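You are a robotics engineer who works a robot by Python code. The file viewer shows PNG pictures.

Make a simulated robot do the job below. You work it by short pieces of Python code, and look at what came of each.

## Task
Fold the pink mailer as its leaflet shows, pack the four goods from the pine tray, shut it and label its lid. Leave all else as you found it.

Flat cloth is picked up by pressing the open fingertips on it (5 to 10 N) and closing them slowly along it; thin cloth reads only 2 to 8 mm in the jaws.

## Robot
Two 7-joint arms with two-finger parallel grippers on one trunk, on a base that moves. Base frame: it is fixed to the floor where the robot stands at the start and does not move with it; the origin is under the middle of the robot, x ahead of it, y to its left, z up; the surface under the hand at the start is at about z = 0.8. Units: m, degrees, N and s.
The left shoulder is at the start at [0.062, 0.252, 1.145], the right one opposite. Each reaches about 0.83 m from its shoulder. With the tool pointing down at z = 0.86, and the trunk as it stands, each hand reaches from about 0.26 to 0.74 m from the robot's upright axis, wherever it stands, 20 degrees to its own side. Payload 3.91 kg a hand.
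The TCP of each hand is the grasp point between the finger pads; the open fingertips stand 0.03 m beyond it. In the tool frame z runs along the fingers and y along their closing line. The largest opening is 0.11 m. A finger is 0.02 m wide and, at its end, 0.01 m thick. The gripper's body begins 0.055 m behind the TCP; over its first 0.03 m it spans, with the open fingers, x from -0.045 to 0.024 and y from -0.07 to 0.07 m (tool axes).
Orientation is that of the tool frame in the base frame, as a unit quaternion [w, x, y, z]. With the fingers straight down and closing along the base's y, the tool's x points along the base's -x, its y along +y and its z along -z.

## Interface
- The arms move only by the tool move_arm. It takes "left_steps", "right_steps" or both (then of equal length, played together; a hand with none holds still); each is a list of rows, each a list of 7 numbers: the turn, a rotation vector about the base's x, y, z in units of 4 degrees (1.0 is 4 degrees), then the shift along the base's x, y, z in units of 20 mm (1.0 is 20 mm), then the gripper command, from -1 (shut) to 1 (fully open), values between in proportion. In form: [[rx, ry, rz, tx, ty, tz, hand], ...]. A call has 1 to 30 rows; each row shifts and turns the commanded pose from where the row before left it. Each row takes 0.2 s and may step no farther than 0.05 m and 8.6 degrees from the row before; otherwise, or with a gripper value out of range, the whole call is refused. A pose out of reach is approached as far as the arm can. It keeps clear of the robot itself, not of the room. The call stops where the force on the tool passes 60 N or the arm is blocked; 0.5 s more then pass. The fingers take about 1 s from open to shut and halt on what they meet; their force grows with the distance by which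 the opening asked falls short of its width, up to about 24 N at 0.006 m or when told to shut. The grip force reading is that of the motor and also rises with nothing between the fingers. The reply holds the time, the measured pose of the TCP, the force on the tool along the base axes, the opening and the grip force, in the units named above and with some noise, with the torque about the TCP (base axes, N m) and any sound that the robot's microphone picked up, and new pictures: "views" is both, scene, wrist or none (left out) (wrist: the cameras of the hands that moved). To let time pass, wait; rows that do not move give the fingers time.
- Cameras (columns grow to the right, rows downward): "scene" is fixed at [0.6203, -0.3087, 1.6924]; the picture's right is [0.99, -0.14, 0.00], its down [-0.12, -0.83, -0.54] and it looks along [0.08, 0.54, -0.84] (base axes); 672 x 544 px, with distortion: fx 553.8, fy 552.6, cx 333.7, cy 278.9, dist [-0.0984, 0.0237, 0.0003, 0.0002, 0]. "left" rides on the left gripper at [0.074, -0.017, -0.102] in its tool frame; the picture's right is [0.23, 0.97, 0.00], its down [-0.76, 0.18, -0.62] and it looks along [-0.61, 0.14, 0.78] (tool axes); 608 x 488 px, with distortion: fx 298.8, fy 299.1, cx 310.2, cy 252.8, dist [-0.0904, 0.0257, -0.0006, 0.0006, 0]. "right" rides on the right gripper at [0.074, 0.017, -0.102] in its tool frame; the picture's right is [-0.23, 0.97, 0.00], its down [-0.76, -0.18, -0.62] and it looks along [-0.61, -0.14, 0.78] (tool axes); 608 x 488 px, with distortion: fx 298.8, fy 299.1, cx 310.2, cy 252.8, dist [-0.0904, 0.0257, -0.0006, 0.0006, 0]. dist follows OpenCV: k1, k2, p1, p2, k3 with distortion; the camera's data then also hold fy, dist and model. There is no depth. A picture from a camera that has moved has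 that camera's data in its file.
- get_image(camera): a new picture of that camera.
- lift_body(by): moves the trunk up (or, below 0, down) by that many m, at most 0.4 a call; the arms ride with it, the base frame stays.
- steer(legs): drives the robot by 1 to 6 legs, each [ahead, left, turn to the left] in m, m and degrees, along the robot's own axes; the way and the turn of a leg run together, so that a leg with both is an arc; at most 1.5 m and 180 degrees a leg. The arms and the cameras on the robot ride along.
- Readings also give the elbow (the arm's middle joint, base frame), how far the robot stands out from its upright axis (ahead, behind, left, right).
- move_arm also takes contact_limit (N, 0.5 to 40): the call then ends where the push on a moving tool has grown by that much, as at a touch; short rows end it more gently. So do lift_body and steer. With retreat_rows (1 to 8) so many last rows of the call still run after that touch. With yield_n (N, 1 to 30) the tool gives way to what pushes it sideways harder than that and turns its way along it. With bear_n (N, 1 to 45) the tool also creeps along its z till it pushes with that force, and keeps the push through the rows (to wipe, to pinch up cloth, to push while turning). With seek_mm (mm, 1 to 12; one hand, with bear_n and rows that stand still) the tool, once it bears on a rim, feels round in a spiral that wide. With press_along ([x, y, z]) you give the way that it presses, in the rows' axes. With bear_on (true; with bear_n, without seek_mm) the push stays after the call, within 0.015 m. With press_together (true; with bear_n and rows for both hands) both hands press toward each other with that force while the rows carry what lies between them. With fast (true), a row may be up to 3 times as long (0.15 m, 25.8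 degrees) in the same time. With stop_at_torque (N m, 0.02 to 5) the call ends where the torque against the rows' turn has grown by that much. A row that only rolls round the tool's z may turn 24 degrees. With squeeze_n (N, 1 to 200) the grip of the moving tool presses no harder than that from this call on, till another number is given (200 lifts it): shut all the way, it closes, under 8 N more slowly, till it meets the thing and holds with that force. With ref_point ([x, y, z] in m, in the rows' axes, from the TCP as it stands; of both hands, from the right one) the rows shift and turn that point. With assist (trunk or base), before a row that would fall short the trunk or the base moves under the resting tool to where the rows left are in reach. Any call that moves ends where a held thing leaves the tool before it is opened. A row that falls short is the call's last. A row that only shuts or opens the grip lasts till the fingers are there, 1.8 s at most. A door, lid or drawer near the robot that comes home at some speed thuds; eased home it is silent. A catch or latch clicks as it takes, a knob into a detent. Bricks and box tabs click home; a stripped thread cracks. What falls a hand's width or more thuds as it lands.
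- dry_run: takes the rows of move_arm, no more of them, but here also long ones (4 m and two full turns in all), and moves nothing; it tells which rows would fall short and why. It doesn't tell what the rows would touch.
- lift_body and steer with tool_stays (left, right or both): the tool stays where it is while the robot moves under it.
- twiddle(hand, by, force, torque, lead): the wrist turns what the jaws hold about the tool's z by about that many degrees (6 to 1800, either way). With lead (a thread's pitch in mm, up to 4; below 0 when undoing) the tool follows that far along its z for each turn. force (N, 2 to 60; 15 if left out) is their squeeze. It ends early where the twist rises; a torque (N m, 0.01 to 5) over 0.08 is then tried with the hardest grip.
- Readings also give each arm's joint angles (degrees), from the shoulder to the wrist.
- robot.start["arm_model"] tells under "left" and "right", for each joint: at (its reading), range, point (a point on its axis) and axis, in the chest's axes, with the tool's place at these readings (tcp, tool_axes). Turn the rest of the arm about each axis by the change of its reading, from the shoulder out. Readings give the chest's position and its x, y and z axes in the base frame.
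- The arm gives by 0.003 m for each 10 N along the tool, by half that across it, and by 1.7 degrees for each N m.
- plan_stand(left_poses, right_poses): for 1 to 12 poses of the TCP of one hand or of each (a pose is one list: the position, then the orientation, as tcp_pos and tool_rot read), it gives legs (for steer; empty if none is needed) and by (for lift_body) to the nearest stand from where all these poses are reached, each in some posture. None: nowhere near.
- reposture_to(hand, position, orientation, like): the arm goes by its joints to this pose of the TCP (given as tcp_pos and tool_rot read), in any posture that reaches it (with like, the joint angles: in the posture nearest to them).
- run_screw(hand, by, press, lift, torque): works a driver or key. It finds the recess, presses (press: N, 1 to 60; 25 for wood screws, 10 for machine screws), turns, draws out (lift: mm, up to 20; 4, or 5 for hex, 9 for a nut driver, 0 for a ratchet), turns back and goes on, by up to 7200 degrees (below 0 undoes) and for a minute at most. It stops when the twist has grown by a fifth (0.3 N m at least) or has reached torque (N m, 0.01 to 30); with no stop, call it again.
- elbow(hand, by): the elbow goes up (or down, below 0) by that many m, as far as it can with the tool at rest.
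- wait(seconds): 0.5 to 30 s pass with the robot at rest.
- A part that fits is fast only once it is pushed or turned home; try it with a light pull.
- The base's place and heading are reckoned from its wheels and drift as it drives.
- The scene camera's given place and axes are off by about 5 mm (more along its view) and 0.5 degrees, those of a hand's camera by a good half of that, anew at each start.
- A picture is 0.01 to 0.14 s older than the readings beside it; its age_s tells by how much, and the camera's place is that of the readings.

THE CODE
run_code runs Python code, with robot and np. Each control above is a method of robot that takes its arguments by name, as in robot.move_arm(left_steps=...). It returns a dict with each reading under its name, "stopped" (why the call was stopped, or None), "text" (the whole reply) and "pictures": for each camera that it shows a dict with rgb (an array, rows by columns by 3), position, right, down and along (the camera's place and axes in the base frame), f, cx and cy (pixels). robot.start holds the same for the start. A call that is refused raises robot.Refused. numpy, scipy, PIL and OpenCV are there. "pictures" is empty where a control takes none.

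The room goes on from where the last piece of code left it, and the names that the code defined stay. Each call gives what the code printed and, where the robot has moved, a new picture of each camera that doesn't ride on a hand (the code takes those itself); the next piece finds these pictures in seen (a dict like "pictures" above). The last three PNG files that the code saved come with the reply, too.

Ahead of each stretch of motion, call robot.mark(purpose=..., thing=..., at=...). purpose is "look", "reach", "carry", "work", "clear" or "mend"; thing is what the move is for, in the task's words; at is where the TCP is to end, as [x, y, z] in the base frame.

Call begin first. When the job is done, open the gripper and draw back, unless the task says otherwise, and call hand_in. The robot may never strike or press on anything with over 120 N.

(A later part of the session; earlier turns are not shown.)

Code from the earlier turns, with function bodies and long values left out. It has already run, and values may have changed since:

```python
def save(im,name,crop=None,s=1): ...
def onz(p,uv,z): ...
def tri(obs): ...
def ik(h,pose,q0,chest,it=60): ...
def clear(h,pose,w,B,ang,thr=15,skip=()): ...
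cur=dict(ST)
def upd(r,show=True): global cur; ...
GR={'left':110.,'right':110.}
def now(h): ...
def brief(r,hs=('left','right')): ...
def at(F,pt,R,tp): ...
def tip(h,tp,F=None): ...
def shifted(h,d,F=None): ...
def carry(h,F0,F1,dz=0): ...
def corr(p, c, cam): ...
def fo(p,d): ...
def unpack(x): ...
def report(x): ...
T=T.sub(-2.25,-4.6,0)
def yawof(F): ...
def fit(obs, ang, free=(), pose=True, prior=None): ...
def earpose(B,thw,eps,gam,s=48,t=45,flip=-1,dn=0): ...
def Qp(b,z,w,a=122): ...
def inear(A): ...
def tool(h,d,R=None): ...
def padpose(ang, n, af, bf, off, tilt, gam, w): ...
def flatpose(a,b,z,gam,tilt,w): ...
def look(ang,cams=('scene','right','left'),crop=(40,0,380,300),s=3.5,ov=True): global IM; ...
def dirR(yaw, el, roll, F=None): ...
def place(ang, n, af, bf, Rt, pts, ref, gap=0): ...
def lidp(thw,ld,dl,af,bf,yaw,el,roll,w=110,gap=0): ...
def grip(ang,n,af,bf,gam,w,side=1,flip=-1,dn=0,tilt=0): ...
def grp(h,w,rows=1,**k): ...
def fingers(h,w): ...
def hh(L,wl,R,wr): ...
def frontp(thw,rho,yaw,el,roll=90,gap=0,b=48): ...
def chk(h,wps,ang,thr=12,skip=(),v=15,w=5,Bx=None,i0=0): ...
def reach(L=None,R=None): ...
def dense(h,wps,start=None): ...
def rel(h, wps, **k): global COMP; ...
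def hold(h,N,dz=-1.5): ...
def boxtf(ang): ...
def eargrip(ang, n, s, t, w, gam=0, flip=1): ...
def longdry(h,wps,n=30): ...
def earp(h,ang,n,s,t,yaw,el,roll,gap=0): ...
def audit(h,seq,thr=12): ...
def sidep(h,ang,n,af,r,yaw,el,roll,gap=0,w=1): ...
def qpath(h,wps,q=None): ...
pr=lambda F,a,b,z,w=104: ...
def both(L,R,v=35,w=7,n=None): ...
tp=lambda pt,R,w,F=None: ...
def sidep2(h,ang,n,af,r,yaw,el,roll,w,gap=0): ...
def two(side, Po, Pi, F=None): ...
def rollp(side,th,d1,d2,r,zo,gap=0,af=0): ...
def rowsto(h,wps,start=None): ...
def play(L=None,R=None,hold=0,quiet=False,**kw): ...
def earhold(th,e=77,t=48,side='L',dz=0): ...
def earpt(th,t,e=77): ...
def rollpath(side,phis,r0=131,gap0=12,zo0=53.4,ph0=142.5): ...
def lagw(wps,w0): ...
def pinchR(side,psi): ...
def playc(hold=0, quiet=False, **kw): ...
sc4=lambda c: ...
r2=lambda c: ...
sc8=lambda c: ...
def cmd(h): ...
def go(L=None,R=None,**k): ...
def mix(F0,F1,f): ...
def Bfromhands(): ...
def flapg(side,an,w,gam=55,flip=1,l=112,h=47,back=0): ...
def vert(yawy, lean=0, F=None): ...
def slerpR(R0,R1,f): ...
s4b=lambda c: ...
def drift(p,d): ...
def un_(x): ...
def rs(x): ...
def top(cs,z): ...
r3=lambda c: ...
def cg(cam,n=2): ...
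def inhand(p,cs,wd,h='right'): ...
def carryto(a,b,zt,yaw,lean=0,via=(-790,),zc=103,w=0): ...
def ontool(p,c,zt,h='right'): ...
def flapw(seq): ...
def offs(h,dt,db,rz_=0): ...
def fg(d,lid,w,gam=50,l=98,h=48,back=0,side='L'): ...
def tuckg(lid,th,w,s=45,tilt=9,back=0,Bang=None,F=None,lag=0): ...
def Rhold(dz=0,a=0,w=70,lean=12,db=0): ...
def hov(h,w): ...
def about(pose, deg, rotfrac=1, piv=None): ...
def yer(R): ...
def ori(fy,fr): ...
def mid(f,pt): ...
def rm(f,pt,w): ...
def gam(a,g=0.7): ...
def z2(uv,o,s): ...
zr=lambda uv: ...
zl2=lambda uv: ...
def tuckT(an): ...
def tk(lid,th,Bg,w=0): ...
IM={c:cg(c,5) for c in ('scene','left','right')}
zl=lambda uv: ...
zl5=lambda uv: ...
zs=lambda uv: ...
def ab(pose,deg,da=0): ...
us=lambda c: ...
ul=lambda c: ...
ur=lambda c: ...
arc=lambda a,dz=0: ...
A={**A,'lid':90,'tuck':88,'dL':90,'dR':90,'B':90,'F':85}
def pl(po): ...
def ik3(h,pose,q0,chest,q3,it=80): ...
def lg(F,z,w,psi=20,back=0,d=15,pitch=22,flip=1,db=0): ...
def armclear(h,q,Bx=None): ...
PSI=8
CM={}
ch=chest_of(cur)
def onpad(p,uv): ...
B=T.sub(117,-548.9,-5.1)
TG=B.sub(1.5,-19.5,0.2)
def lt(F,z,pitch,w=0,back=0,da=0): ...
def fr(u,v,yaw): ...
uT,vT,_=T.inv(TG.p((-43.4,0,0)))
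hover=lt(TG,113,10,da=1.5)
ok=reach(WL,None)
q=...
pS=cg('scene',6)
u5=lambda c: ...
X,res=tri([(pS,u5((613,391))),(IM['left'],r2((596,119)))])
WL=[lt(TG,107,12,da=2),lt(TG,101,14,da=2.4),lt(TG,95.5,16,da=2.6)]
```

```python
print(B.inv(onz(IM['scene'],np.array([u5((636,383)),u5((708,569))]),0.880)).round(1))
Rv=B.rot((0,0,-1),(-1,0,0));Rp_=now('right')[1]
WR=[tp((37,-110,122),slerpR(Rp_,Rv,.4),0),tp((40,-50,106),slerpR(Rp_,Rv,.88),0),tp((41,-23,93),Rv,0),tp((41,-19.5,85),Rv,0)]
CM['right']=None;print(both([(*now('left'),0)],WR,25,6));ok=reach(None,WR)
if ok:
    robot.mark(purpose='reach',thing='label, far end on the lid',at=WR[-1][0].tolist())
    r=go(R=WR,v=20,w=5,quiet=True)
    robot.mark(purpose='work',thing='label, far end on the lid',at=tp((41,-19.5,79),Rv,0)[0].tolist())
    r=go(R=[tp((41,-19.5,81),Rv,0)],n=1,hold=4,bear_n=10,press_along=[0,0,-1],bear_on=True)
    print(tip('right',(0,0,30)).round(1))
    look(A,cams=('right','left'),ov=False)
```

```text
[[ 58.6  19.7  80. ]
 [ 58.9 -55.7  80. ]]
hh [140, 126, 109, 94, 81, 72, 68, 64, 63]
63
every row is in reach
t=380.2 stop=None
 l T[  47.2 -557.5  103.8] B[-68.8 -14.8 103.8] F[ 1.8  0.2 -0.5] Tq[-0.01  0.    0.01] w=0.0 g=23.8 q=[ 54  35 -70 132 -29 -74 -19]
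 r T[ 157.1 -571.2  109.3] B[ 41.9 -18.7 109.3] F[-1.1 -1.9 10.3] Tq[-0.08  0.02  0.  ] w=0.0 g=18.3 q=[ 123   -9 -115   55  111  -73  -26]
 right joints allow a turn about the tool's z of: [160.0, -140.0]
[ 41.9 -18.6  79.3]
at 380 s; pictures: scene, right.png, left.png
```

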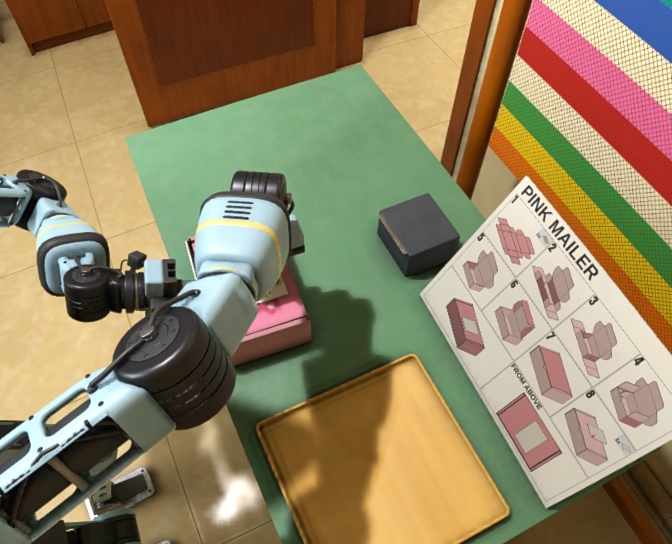

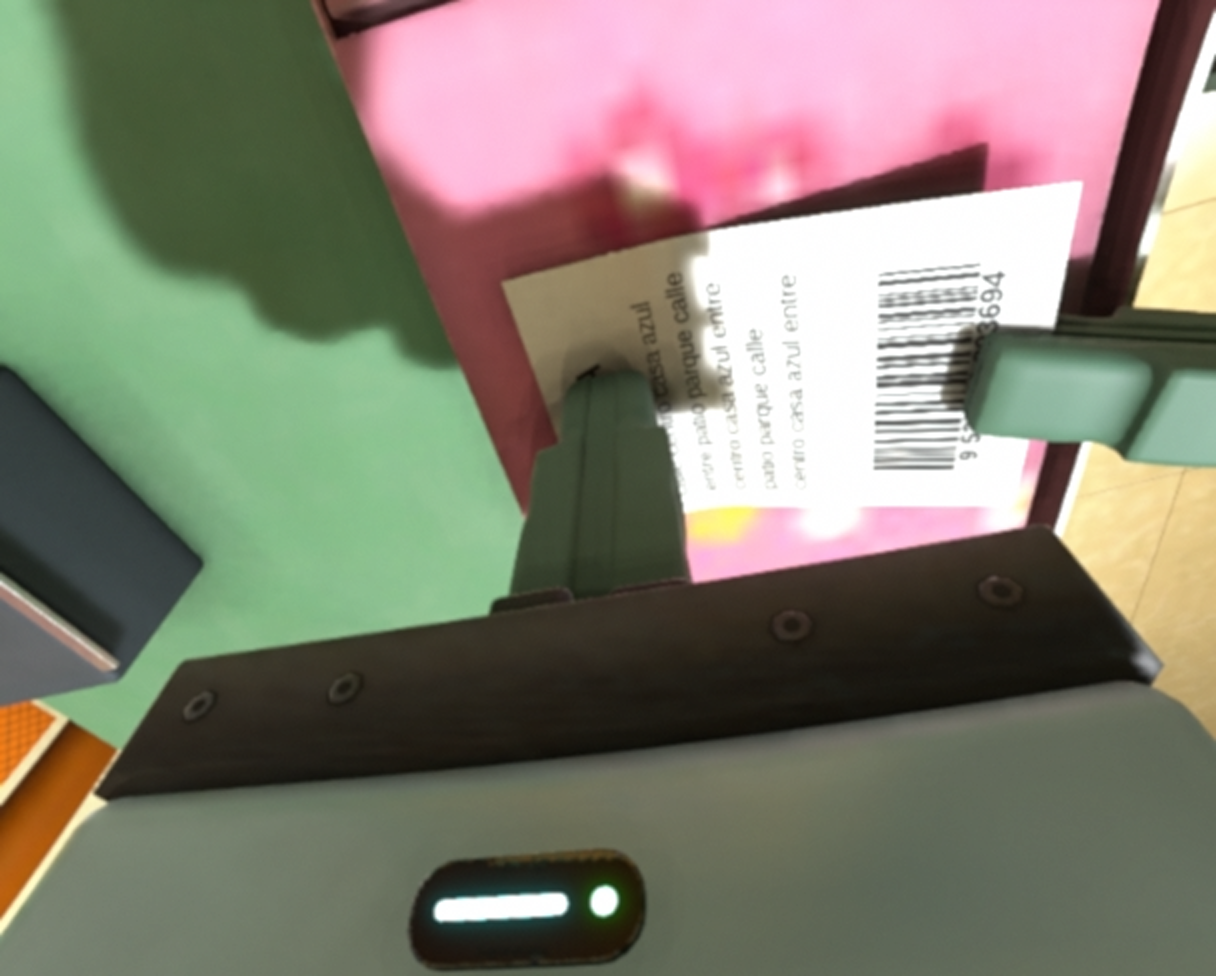

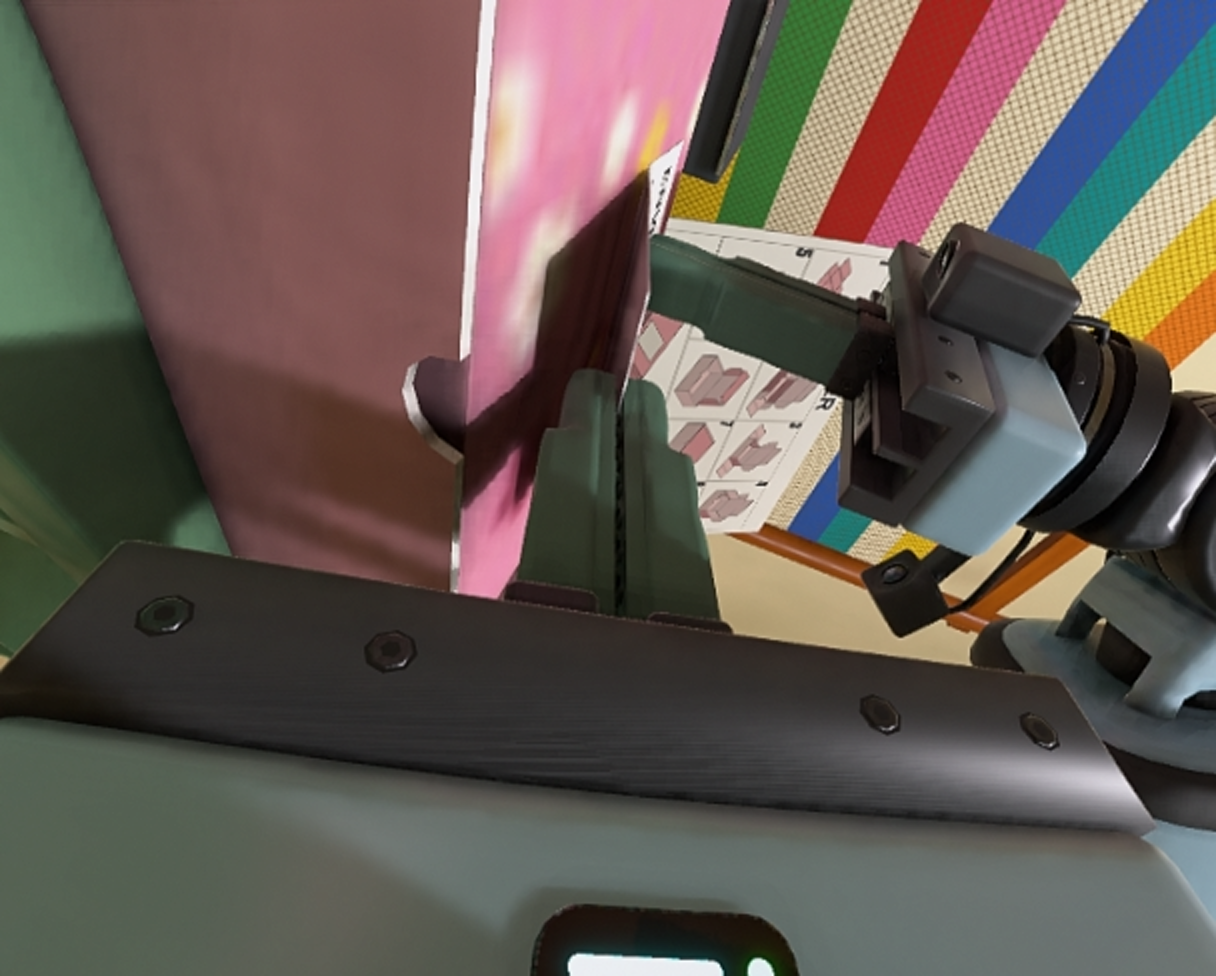

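```python
P,R=CM['left'];z=R[:,2];up=np.array([0,0,.001])
WL1=[(P+up,R,7),(P+up-z*.004,R,9),(P+up-z*.014,R,10),(P+2*up-z*.024,R,12)]
Rf=dirR(-40,18,180)
WL2=[tp((-70,15,110),slerpR(R,Rf,.25),25),tp((-62,80,128),slerpR(R,Rf,.65),50),tp((-45,150,150),slerpR(R,Rf,.95),70),tp((-38,175,158),Rf,75)]
WR=[tp((41.9,-19,88),Rv,0),tp((30,-19.5,100),Rv,8),tp((0,-19.5,103),Rv,22),tp((-16,-19.5,95),Rv,28),tp((-17.5,-19.5,85),Rv,28)]
print(longdry('left',WL1+WL2,20));chk('left',WL1+WL2,A,thr=10)
S=dict(CM);G0=dict(GR);CM['left']=WL1[-1][:2];GR['left']=12;CM['right']=None;mn=both(WL2,WR,25,6);CM.update(S);GR.update(G0)
robot.mark(purpose='clear',thing='label',at=WL1[-1][0].tolist())
r=playc(L=WL1,hold=1)
look(A,cams=('right','left'),ov=False)
```

```text
every row is in reach
left 20 {'f-:lid': (5, 0), 'f-:tuck': (8, 0), 'f-:F': (9, 1)}
hh [63, 67, 66, 64, 68, 74, 82, 93, 110, 126, 134]
t=381.8 stop=None
 l T[  24.1 -552.3  112.5] B[-92.2 -11.7 112.5] F[ 0.1 -0.1  0. ] Tq[-0.02 -0.05  0.04] w=12.2 g=0.0 q=[ 52  36 -70 137 -30 -76 -20]
 r T[ 157.  -571.1  109.3] B[ 41.8 -18.5 109.3] F[-0.2 -1.5 10.2] Tq[-0.07 -0.01  0.02] w=0.0 g=18.5 q=[ 123   -9 -115   55  111  -73  -26]
 left joints allow a turn about the tool's z of: [220.0, -170.0]
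at 382 s; pictures: scene, right.png, left.png
```

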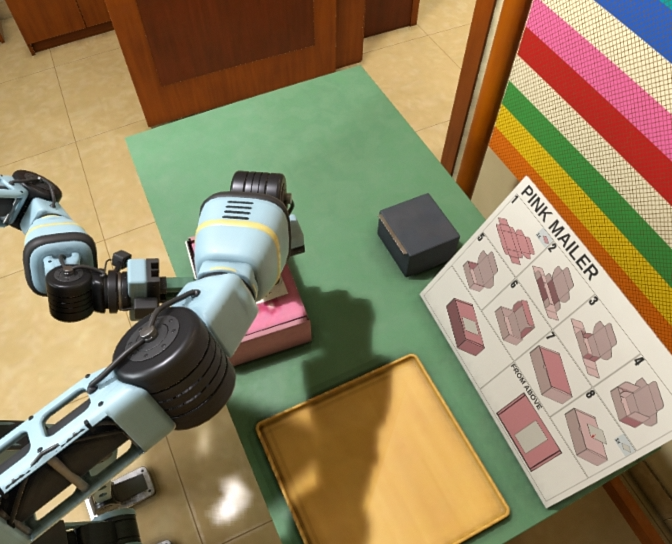

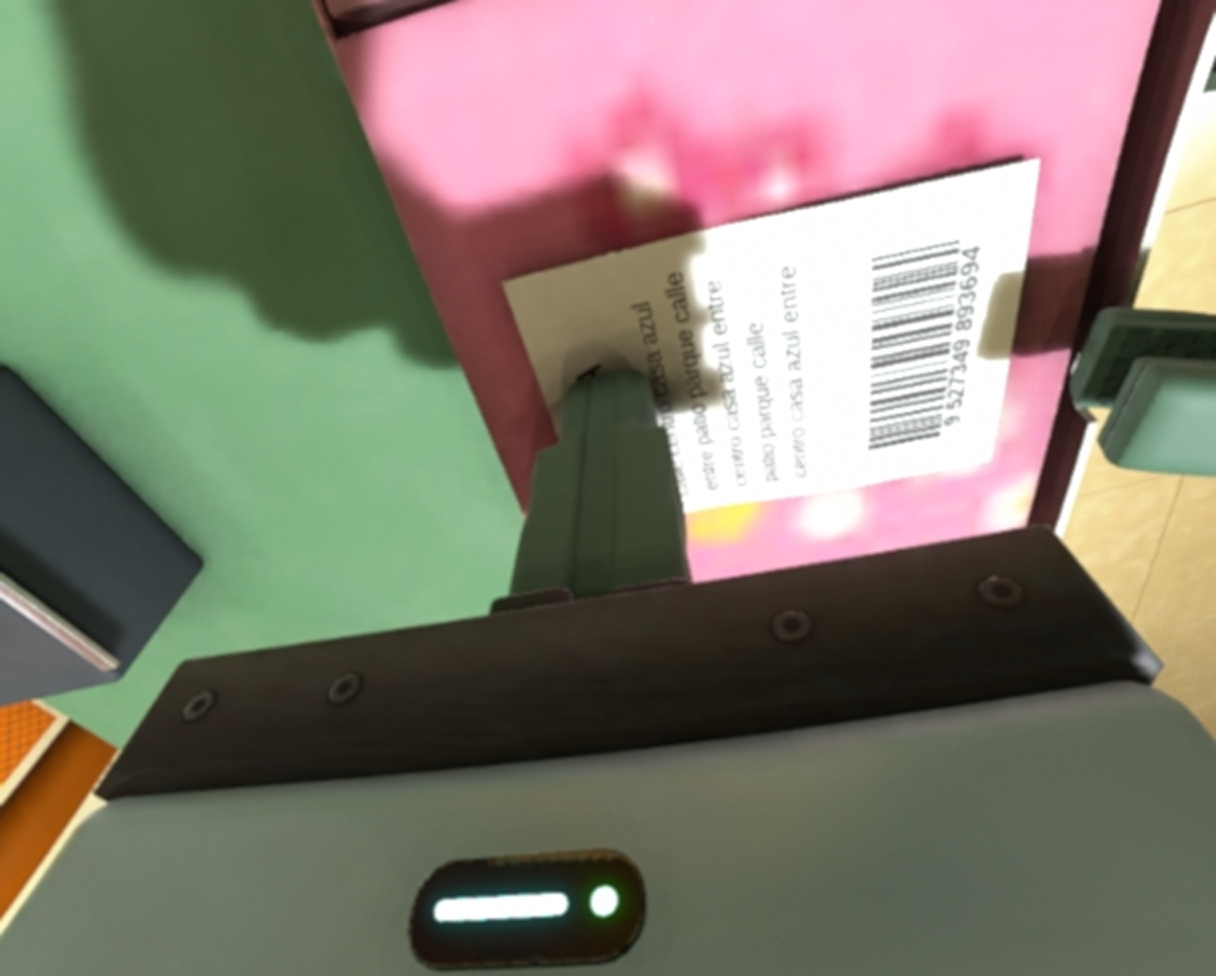

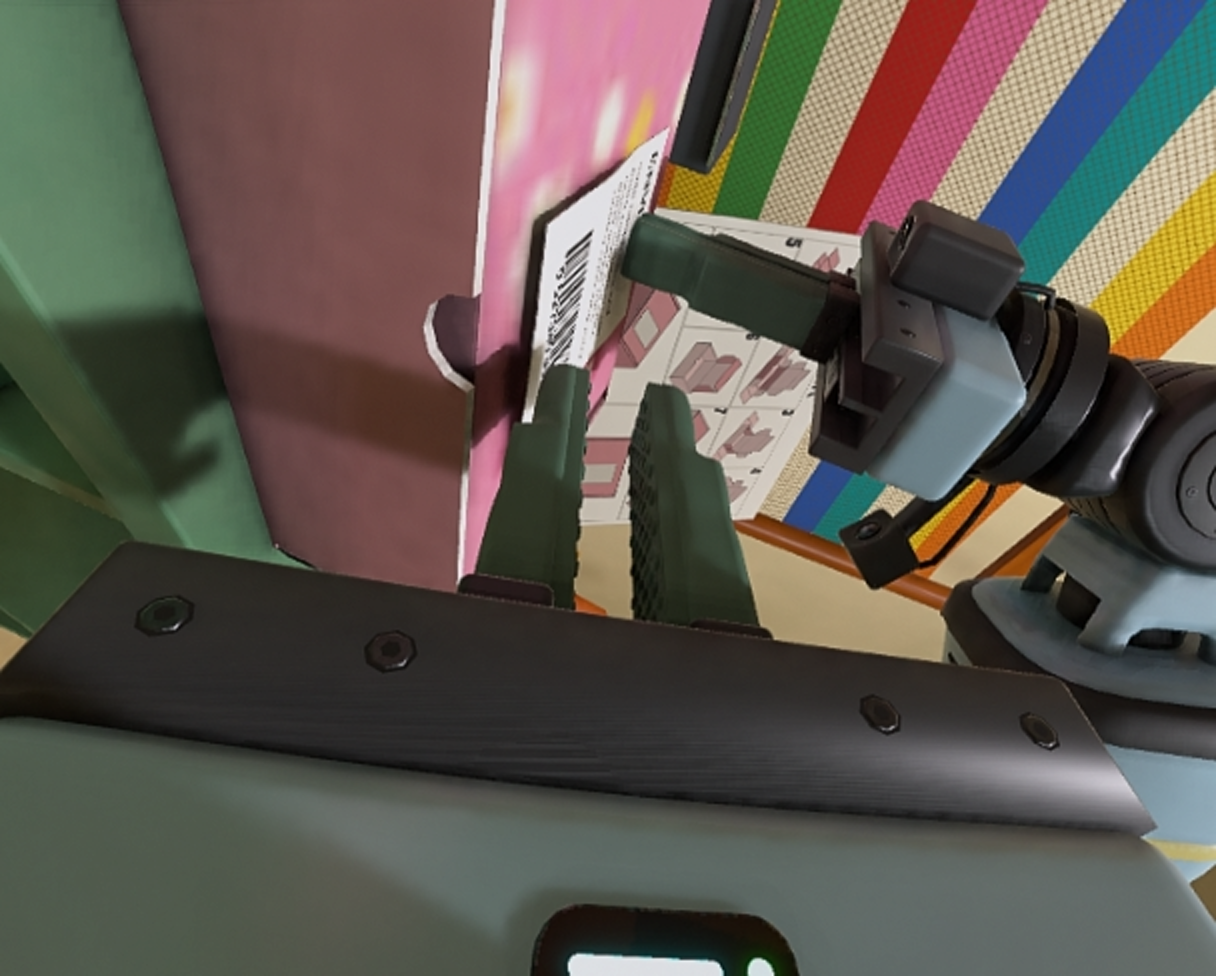

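```python
WR=[tp((41.9,-19,85),Rv,0),tp((34,-19.5,93),Rv,0),tp((12,-19.5,94),Rv,0),tp((2.5,-19.5,88),Rv,0),tp((2,-19.5,82.5),Rv,0)]
CM['right']=None
if both(WL2,WR,28,6)>30:
    robot.mark(purpose='work',thing='label, middle on the lid',at=tp((2,-19.5,79),Rv,0)[0].tolist())
    r=go(L=WL2,R=WR,v=28,w=6,quiet=True)
    r=go(R=[tp((2,-19.5,79),Rv,0)],n=1,hold=4,bear_n=10,press_along=[0,0,-1]);print(tip('right',(0,0,30)).round(1))
    CM['right']=None
    robot.mark(purpose='work',thing='label, near end on the lid',at=tp((-38,-19.5,78),Rv,0)[0].tolist())
    r=go(R=[tp((2,-19.5,85),Rv,0),tp((-6,-19.5,92),Rv,0),tp((-28,-19.5,92),Rv,0),tp((-37.5,-19.5,87),Rv,0),tp((-38,-19.5,81.5),Rv,0)],v=12,quiet=True)
    r=go(R=[tp((-38,-19.5,78),Rv,0)],n=1,hold=4,bear_n=10,press_along=[0,0,-1]);print(tip('right',(0,0,30)).round(1))
    look(A,cams=('right','left'),ov=False)
```

```text
hh [63, 65, 64, 64, 72, 82, 93, 109, 126, 134]
t=386.1 stop=None
 l T[  74.1 -351.8  167. ] B[-60.2 192.5 167. ] F[-0.5  0.7  0.4] Tq[-0.01  0.03 -0.02] w=75.0 g=0.1 q=[ 104   86 -102  124   -2    4  -14]
 r T[ 115.8 -568.7  107.2] B[  0.6 -19.8 107.2] F[-0.4 -0.6  8.6] Tq[-0.03 -0.03 -0.03] w=0.0 g=19.4 q=[ 125   -6 -115   68  110  -70  -17]
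 right joints allow a turn about the tool's z of: [150.0, -150.0]
[  0.6 -19.9  77.2]
t=389.1 stop=None
 l T[  74.1 -351.8  167. ] B[-60.2 192.5 167. ] F[-0.5  0.4 -0.4] Tq[0.   0.   0.04] w=75.0 g=0.0 q=[ 104   86 -102  124   -2    4  -14]
 r T[  79.  -565.   106.9] B[-36.4 -19.4 106.9] F[-2.1 -1.4  9.9] Tq[ 0.02 -0.    0.03] w=0.0 g=18.9 q=[ 127   -5 -115   78  108  -68   -9]
 right joints allow a turn about the tool's z of: [140.0, -160.0]
[-36.4 -19.4  76.9]
at 389 s; pictures: scene, right.png, left.png
```

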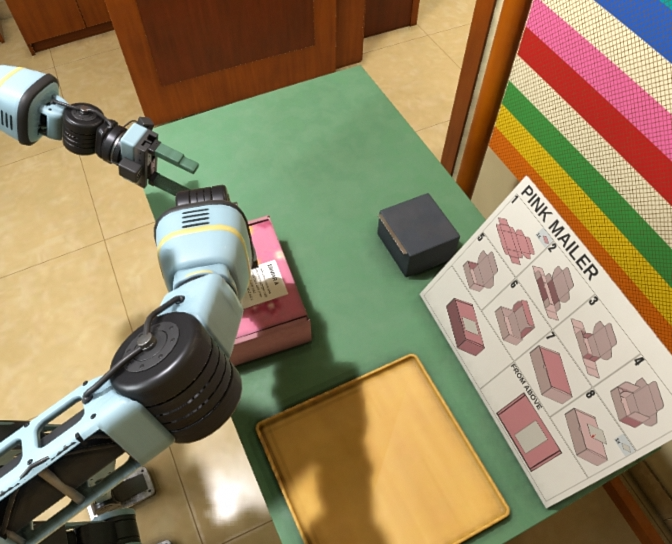

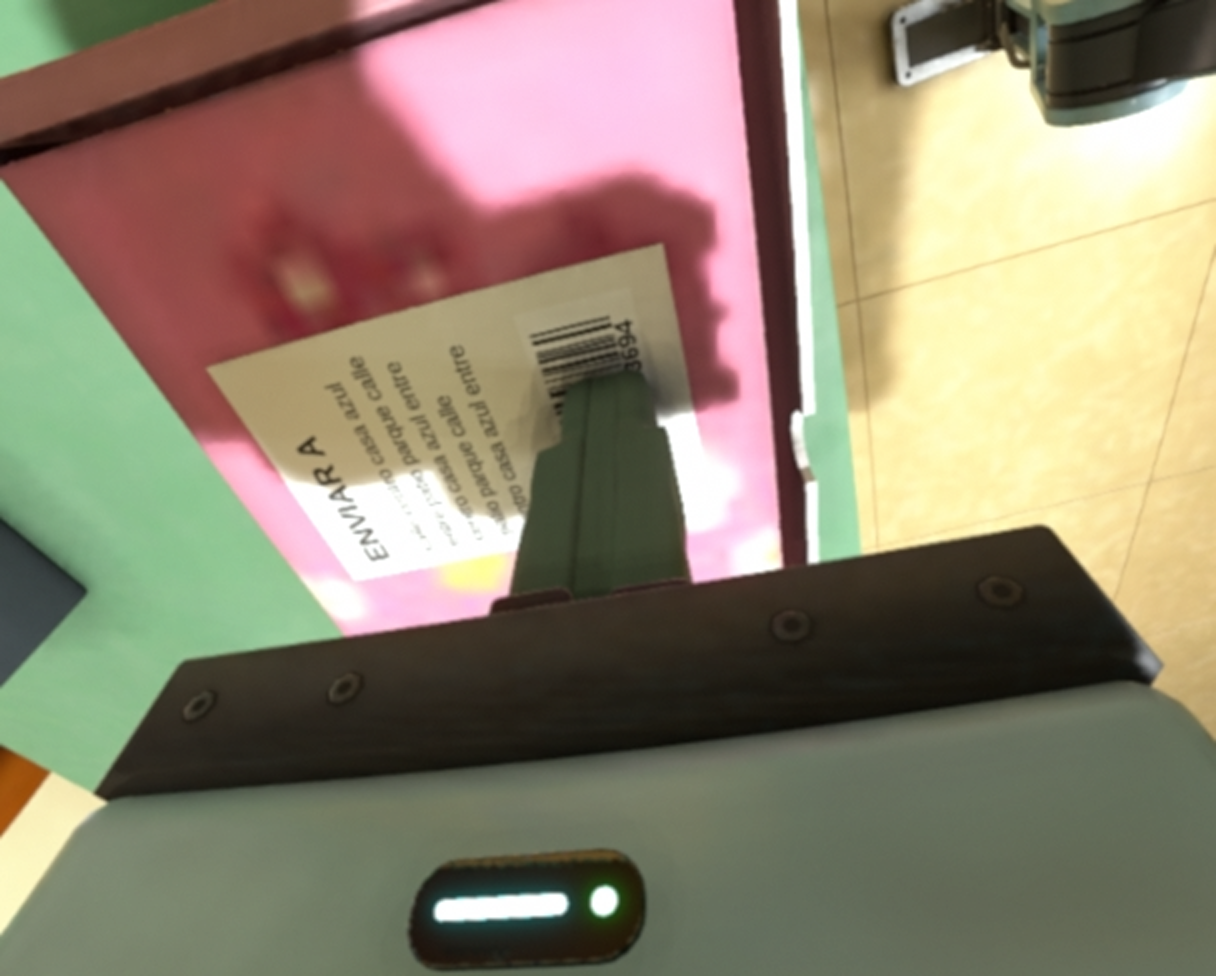

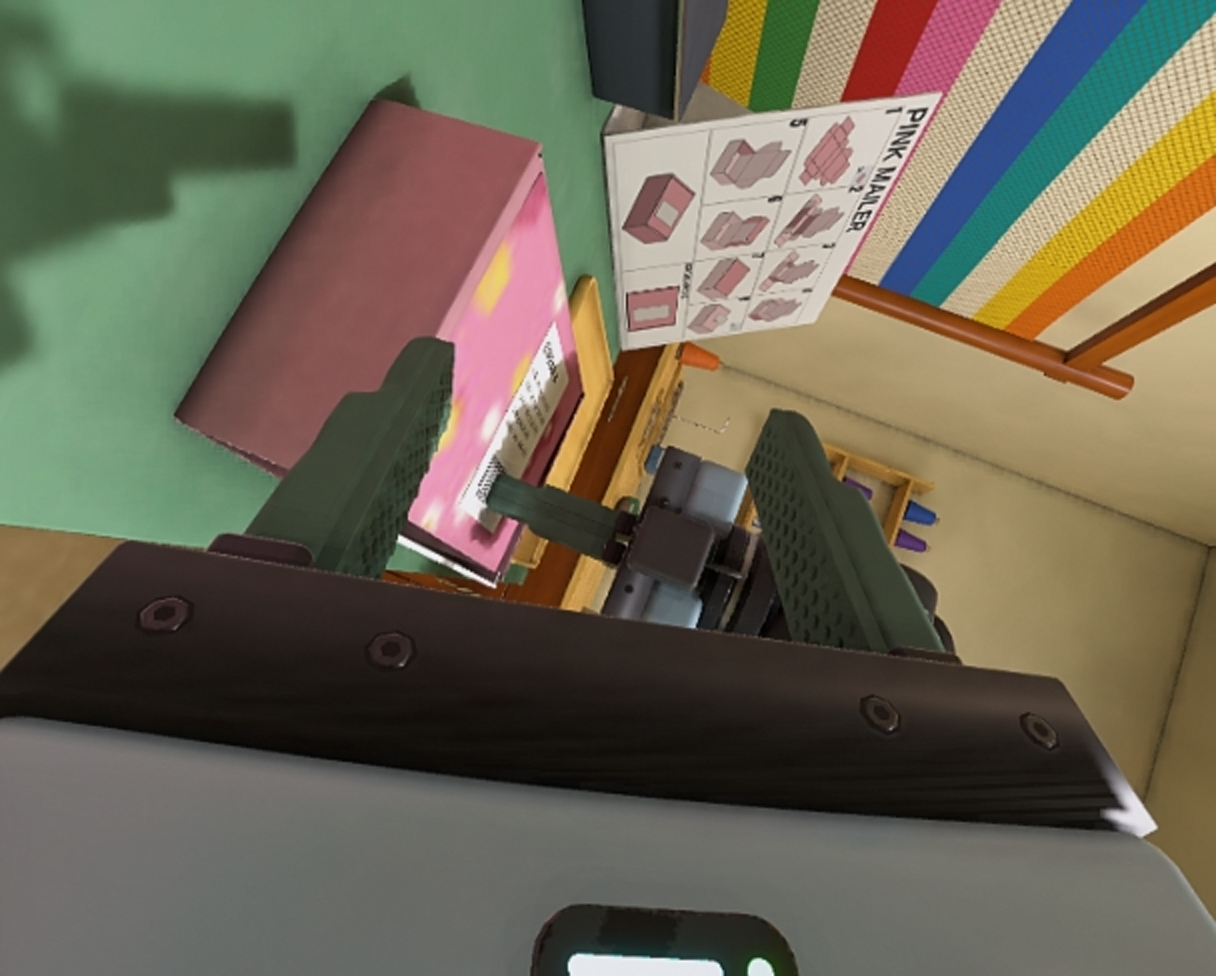

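```python
CM['right']=None
l=np.radians(28);Rp_=B.rot((0,np.sin(l),-np.cos(l)),(-1,0,0))
WR=[tp((-36.4,-19.5,90),Rv,0),tp((-35,-50,120),slerpR(Rv,Rp_,.15),20),tp((-28,-140,148),slerpR(Rv,Rp_,.7),60),tp((-22,-215,155),Rp_,90)]
if reach(None,WR):
    robot.mark(purpose='clear',thing='pink mailer',at=WR[-1][0].tolist())
    r=go(R=WR,v=25,w=6,hold=1)
    r=upd(robot.wait(seconds=2),False)
    IM={c:cg(c,5) for c in ('scene','left','right')}
    save(IM['scene'],'scene.png',(160,190,340,380),5.5);save(IM['right'],'right.png',None,2);save(gam(IM['left']['rgb']),'left.png',(170,50,330,310),4)
```

```text
every row is in reach
t=392.0 stop=None
 l T[  74.8 -351.4  166.8] B[-59.6 193.  166.8] F[0.2 0.1 0.1] Tq[-0.02  0.01  0.  ] w=75.0 g=0.2 q=[ 104   86 -102  124   -2    4  -14]
 r T[  74.4 -775.2  181.5] B[ -22.3 -229.2  181.5] F[ 0.3 -1.2 -0.3] Tq[-0.02  0.01  0.  ] w=90.4 g=0.1 q=[ 130   47 -109  112  110  -54  -28]
 right joints allow a turn about the tool's z of: [220.0, -140.0]
at 394 s; pictures: scene, scene.png, right.png, left.png
```

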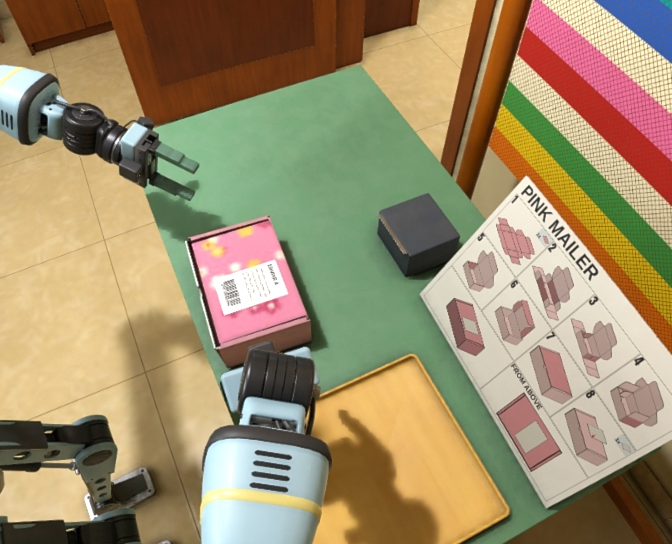

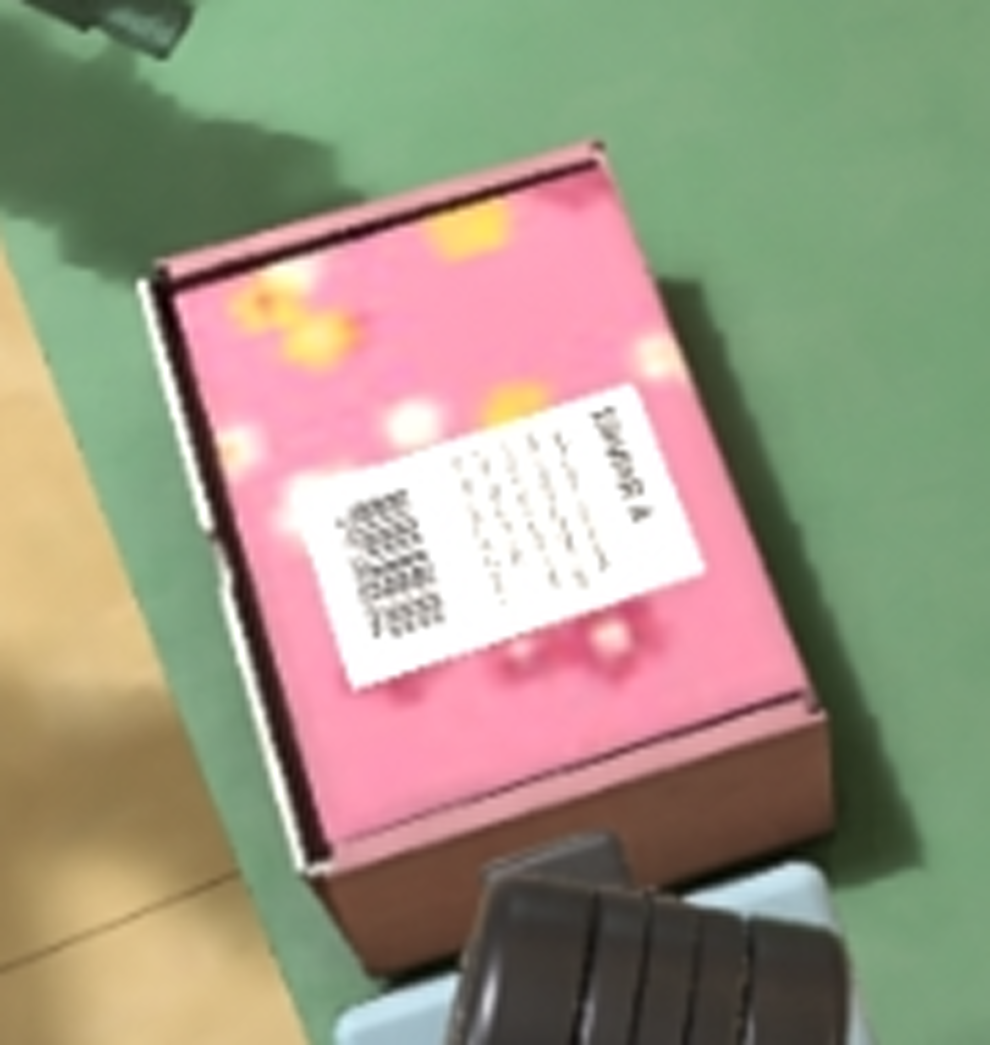

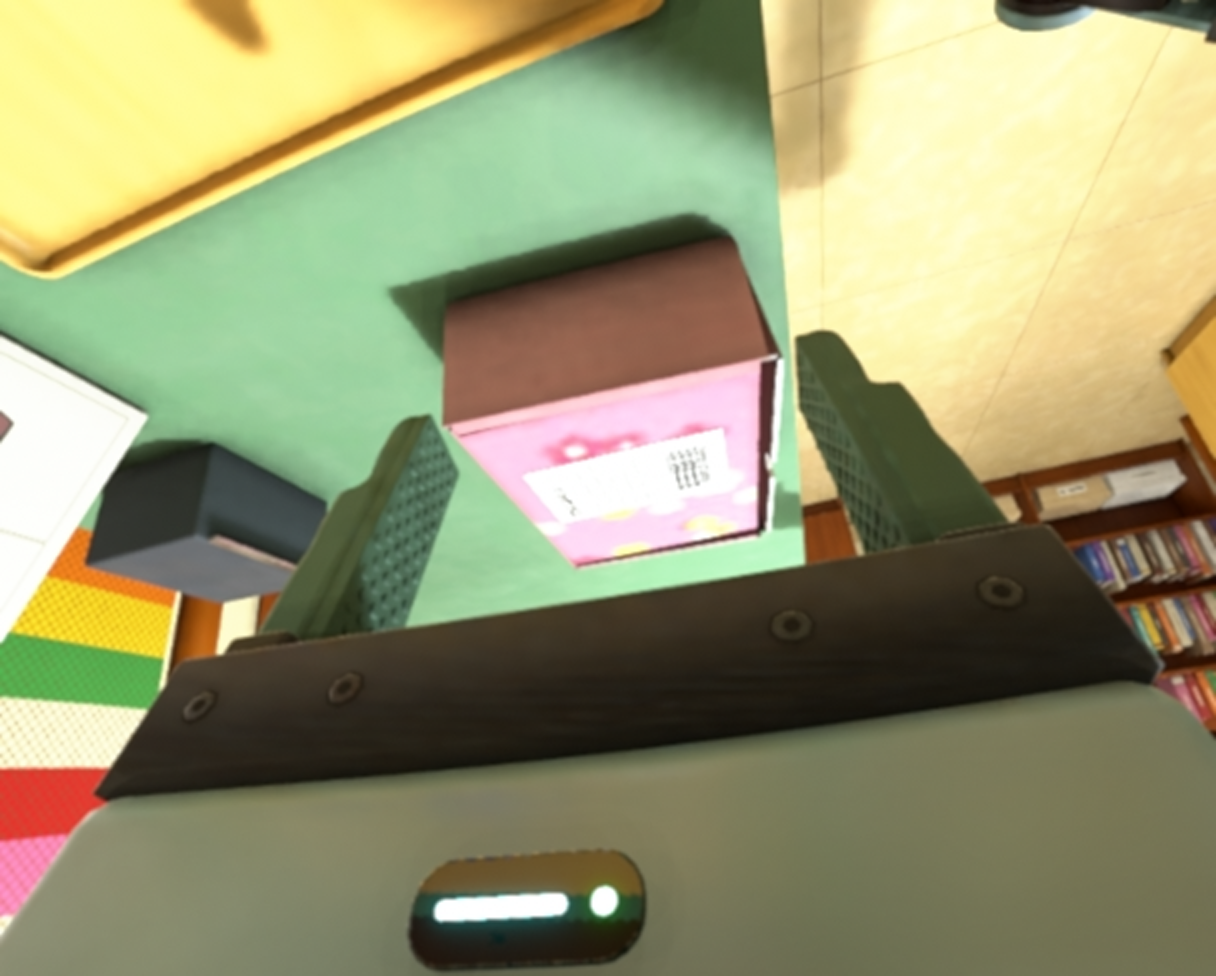

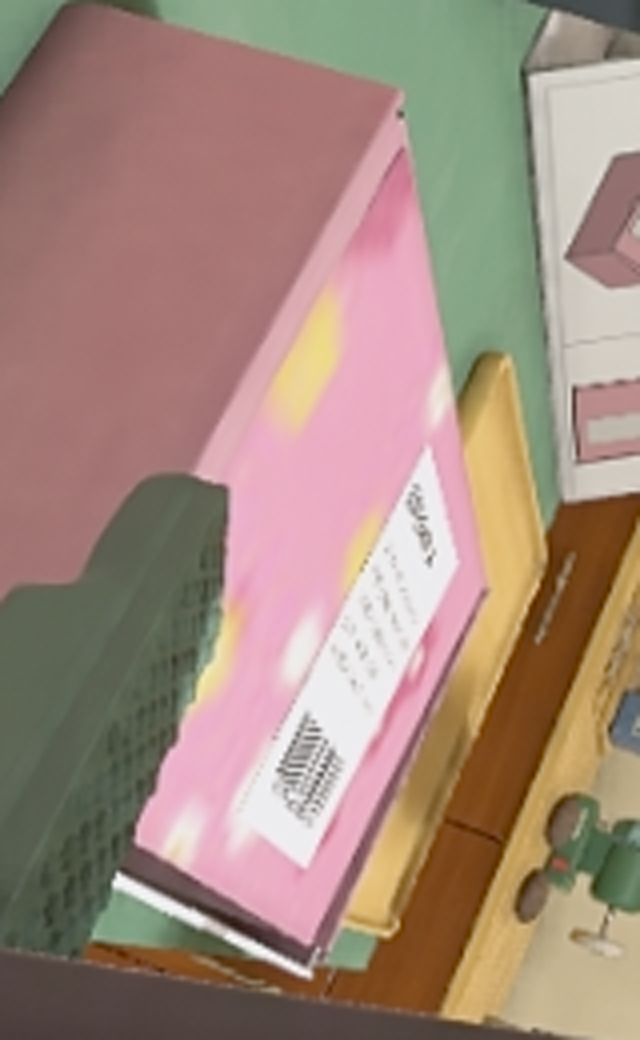

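```python
pS=IM['scene']
q={n:B.inv(onz(pS,np.array([u5(c)]),0.8+z/1000)[0]) for n,c,z in (('lidFL',(176,294),77),('lidBL',(606,167),79.5),('lidFR',(335,843),77),('lidBR',(806,686),79.5),('labBL',(634,382),79.5),('labBR',(707,570),79.5),('labFR',(354,692),77.5),('fwL',(139,281),78.5),('fwR',(298,870),78.5),('oRfront',(328,877),80),('oRback',(828,714),80))}
for n,v in q.items(): print(n,v.round(1))
tl=np.radians(12);Rq=B.rot((np.sin(tl),0,-np.cos(tl)),(-np.cos(tl),0,-np.sin(tl)))
def sq(w,dz=0,da=0): return (*at(B,(-50.5+da,-78,76.6+dz),Rq,(0,-w/2,30)),w)
Rn=now('right')[1]
WR=[(*tp((-45,-150,132),slerpR(Rn,Rq,.5),70),),(*tp((-68,-95,106),slerpR(Rn,Rq,.93),48),),sq(42,17),sq(40,2)]
CM['right']=None
chk('right',WR,{**A,'F':84.3,'lid':91},thr=6,v=6);reach(None,WR);print(both([(*now('left'),75)],WR))
```

```text
lidFL [-74.9 110.1  77. ]
lidBL [ 75.4 109.4  79.5]
lidFR [ -74.4 -106.2   77. ]
lidBR [  74.1 -105.5   79.5]
labBL [58.1 20.6 79.5]
labBR [ 58.5 -55.7  79.5]
labFR [-56.2 -58.6  77.5]
fwL [-85.4 118.6  78.5]
fwR [ -86.9 -111.9   78.5]
oRfront [ -79. -118.   80.]
oRback [  77.1 -117.3   80. ]
right 39 {'f-:lid': (3, 38)}
every row is in reach
hh [358, 331, 291, 252, 216, 195, 195]
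195
at 394 s; pictures: scene
```

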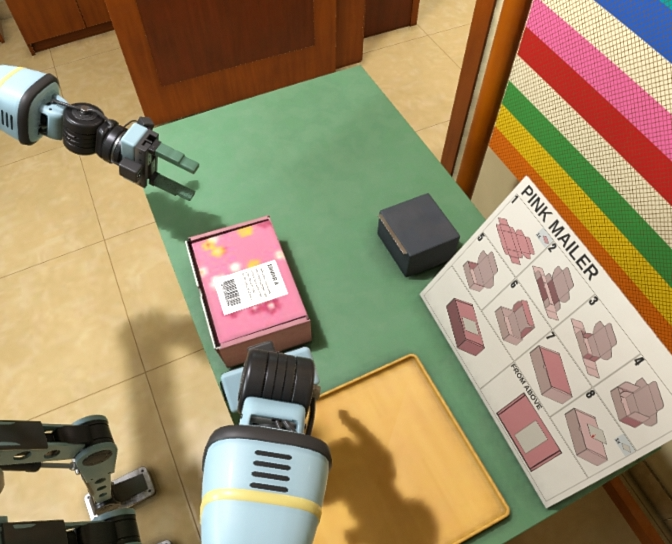

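```python
WR[-2]=sq(44,17);WR[-1]=sq(42,2)
robot.mark(purpose='reach',thing='front wall of the pink mailer',at=WR[-1][0].tolist())
r=go(R=WR[:-1],v=22,w=6,quiet=True)
r=go(R=WR[-1:],n=3,contact_limit=5,quiet=True)
if not r['stopped']:
    robot.mark(purpose='work',thing='front wall of the pink mailer, pressed upright',at=sq(26)[0].tolist())
    r=go(R=[sq(42,0)],n=1,hold=3,bear_n=13,press_along=[0,0,-1])
    y=Rq[:,1];rows=[[0,0,0,*(-y*0.002/0.02),w/55-1] for w in (38,34,30,26)]+[[0,0,0,0,0,0,26/55-1]]*3
    r=upd(robot.move_arm(right_steps=rows,contact_limit=15),False);GR['right']=26
brief(r);print(tip('right',(0,cur['right_opening']*500,30)).round(1),tip('right',(0,-cur['right_opening']*500,30)).round(1))
look(A,cams=('right','left'),ov=False)
```

```text
t=398.9 stop=None
 l T[  73.9 -351.6  167.1] B[-60.4 192.6 167.1] F[-0.4 -0.1  0.4] Tq[0.01 0.03 0.02] w=75.0 g=0.1 q=[ 103   86 -101  124   -1    4  -15]
 r T[  32.5 -619.9  100.4] B[-77.9 -78.2 100.4] F[-1.4 -2.2 14.1] Tq[-0.07 -0.37 -0.04] w=42.2 g=1.1 q=[ 132    4 -119  105   87  -62   16]
 right joints allow a turn about the tool's z of: [160.0, -180.0]
t=400.5 stop=None
 l T[  73.7 -351.   167.4] B[-60.7 193.2 167.4] F[-0.1 -0.6 -0.8] Tq[ 0.    0.   -0.02] w=75.0 g=0.1 q=[ 103   86 -101  124   -1    4  -15]
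 r T[  38.  -621.3   99.9] B[-72.3 -79.2  99.9] F[-4.1 -1.  13.7] Tq[-0.08 -0.2  -0.04] w=29.3 g=7.0 q=[ 132    4 -118  104   88  -62   14]
 right joints allow a turn about the tool's z of: [160.0, -180.0]
[-80.1 -79.   67.5] [-51.5 -78.9  73.7]
at 401 s; pictures: scene, right.png, left.png
```

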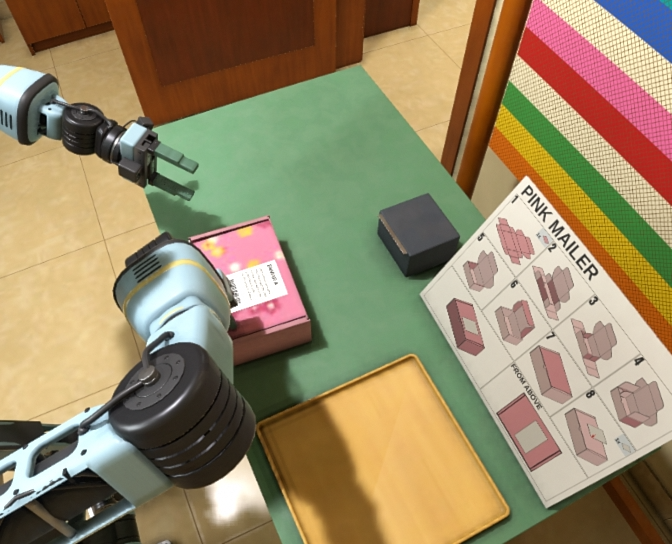

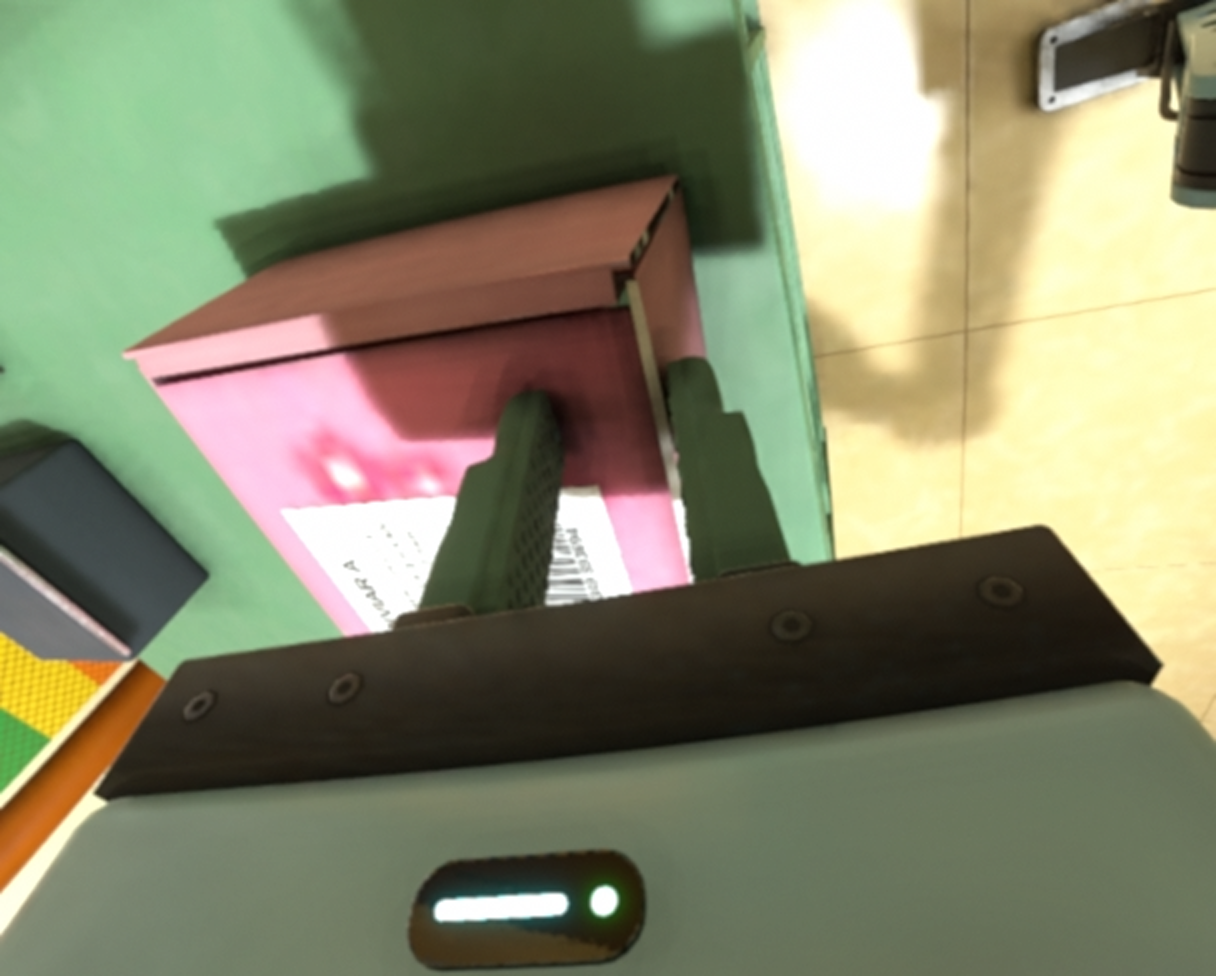

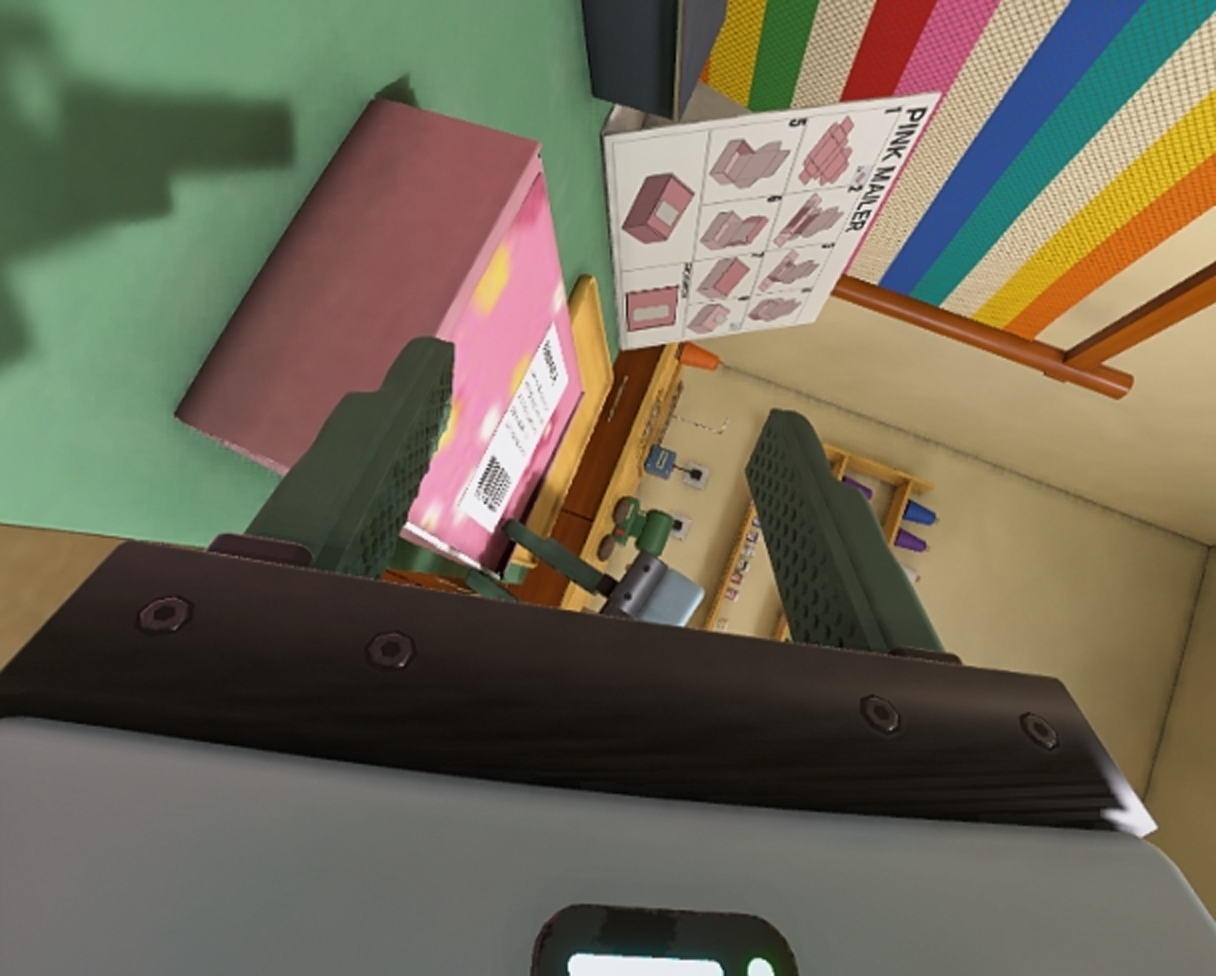

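```python
y=Rq[:,1]
WR=[sq(44,20),(*tp((-60,-115,118),slerpR(Rn,Rq,.8),56),),(*tp((-40,-175,142),slerpR(Rn,Rq,.3),78),),tp((-22,-220,155),Rn,95)]
robot.mark(purpose='clear',thing='pink mailer',at=WR[-1][0].tolist())
rows=[[0,0,0,*((y*0.0025+np.array([0,0,dz]))/0.02),w/55-1] for w,dz in ((32,0),(37,.002),(42,.005))]
r=upd(robot.move_arm(right_steps=rows),False);GR['right']=42;CM['right']=None
r=go(R=WR,v=22,w=6,hold=1)
r=upd(robot.wait(seconds=3),False);print(r['text'][-300:])
IM={c:cg(c,5) for c in ('scene','left','right')}
save(IM['scene'],'scene.png',(160,190,340,380),5.5);save(IM['right'],'right.png',(200,100,420,300),5);save(gam(IM['left']['rgb']),'left.png',(70,30,330,310),4)
```

```text
t=404.5 stop=None
 l T[  75.7 -350.4  166.7] B[-58.8 194.  166.7] F[ 0.4 -0.5 -0.3] Tq[-0.01 -0.03  0.03] w=75.0 g=0.0 q=[ 105   86 -103  124   -3    4  -12]
 r T[  74.3 -782.   182.5] B[ -21.9 -235.9  182.5] F[-0.  -0.1  0.6] Tq[-0.01  0.    0.  ] w=95.4 g=0.0 q=[ 131   48 -109  111  110  -54  -29]
 right joints allow a turn about the tool's z of: [220.0, -140.0]

right_elbow: [0.5073, -0.3848, 1.2023]
trunk travel left (down, up): [-0.413, 0.101]
robot x, y, heading: [0.079, -0.0137, 17.6]
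stands out: [0.542, 0.286, 0.65, 0.553]
chest position: [0.1186, -0.0023, 1.158]
chest axes: [[0.8609, 0.2689, -0.4319], [-0.2982, 0.9545, 0.0], [0.4123, 0.1288, 0.9019]]
at 408 s; pictures: scene, scene.png, right.png, left.png
```

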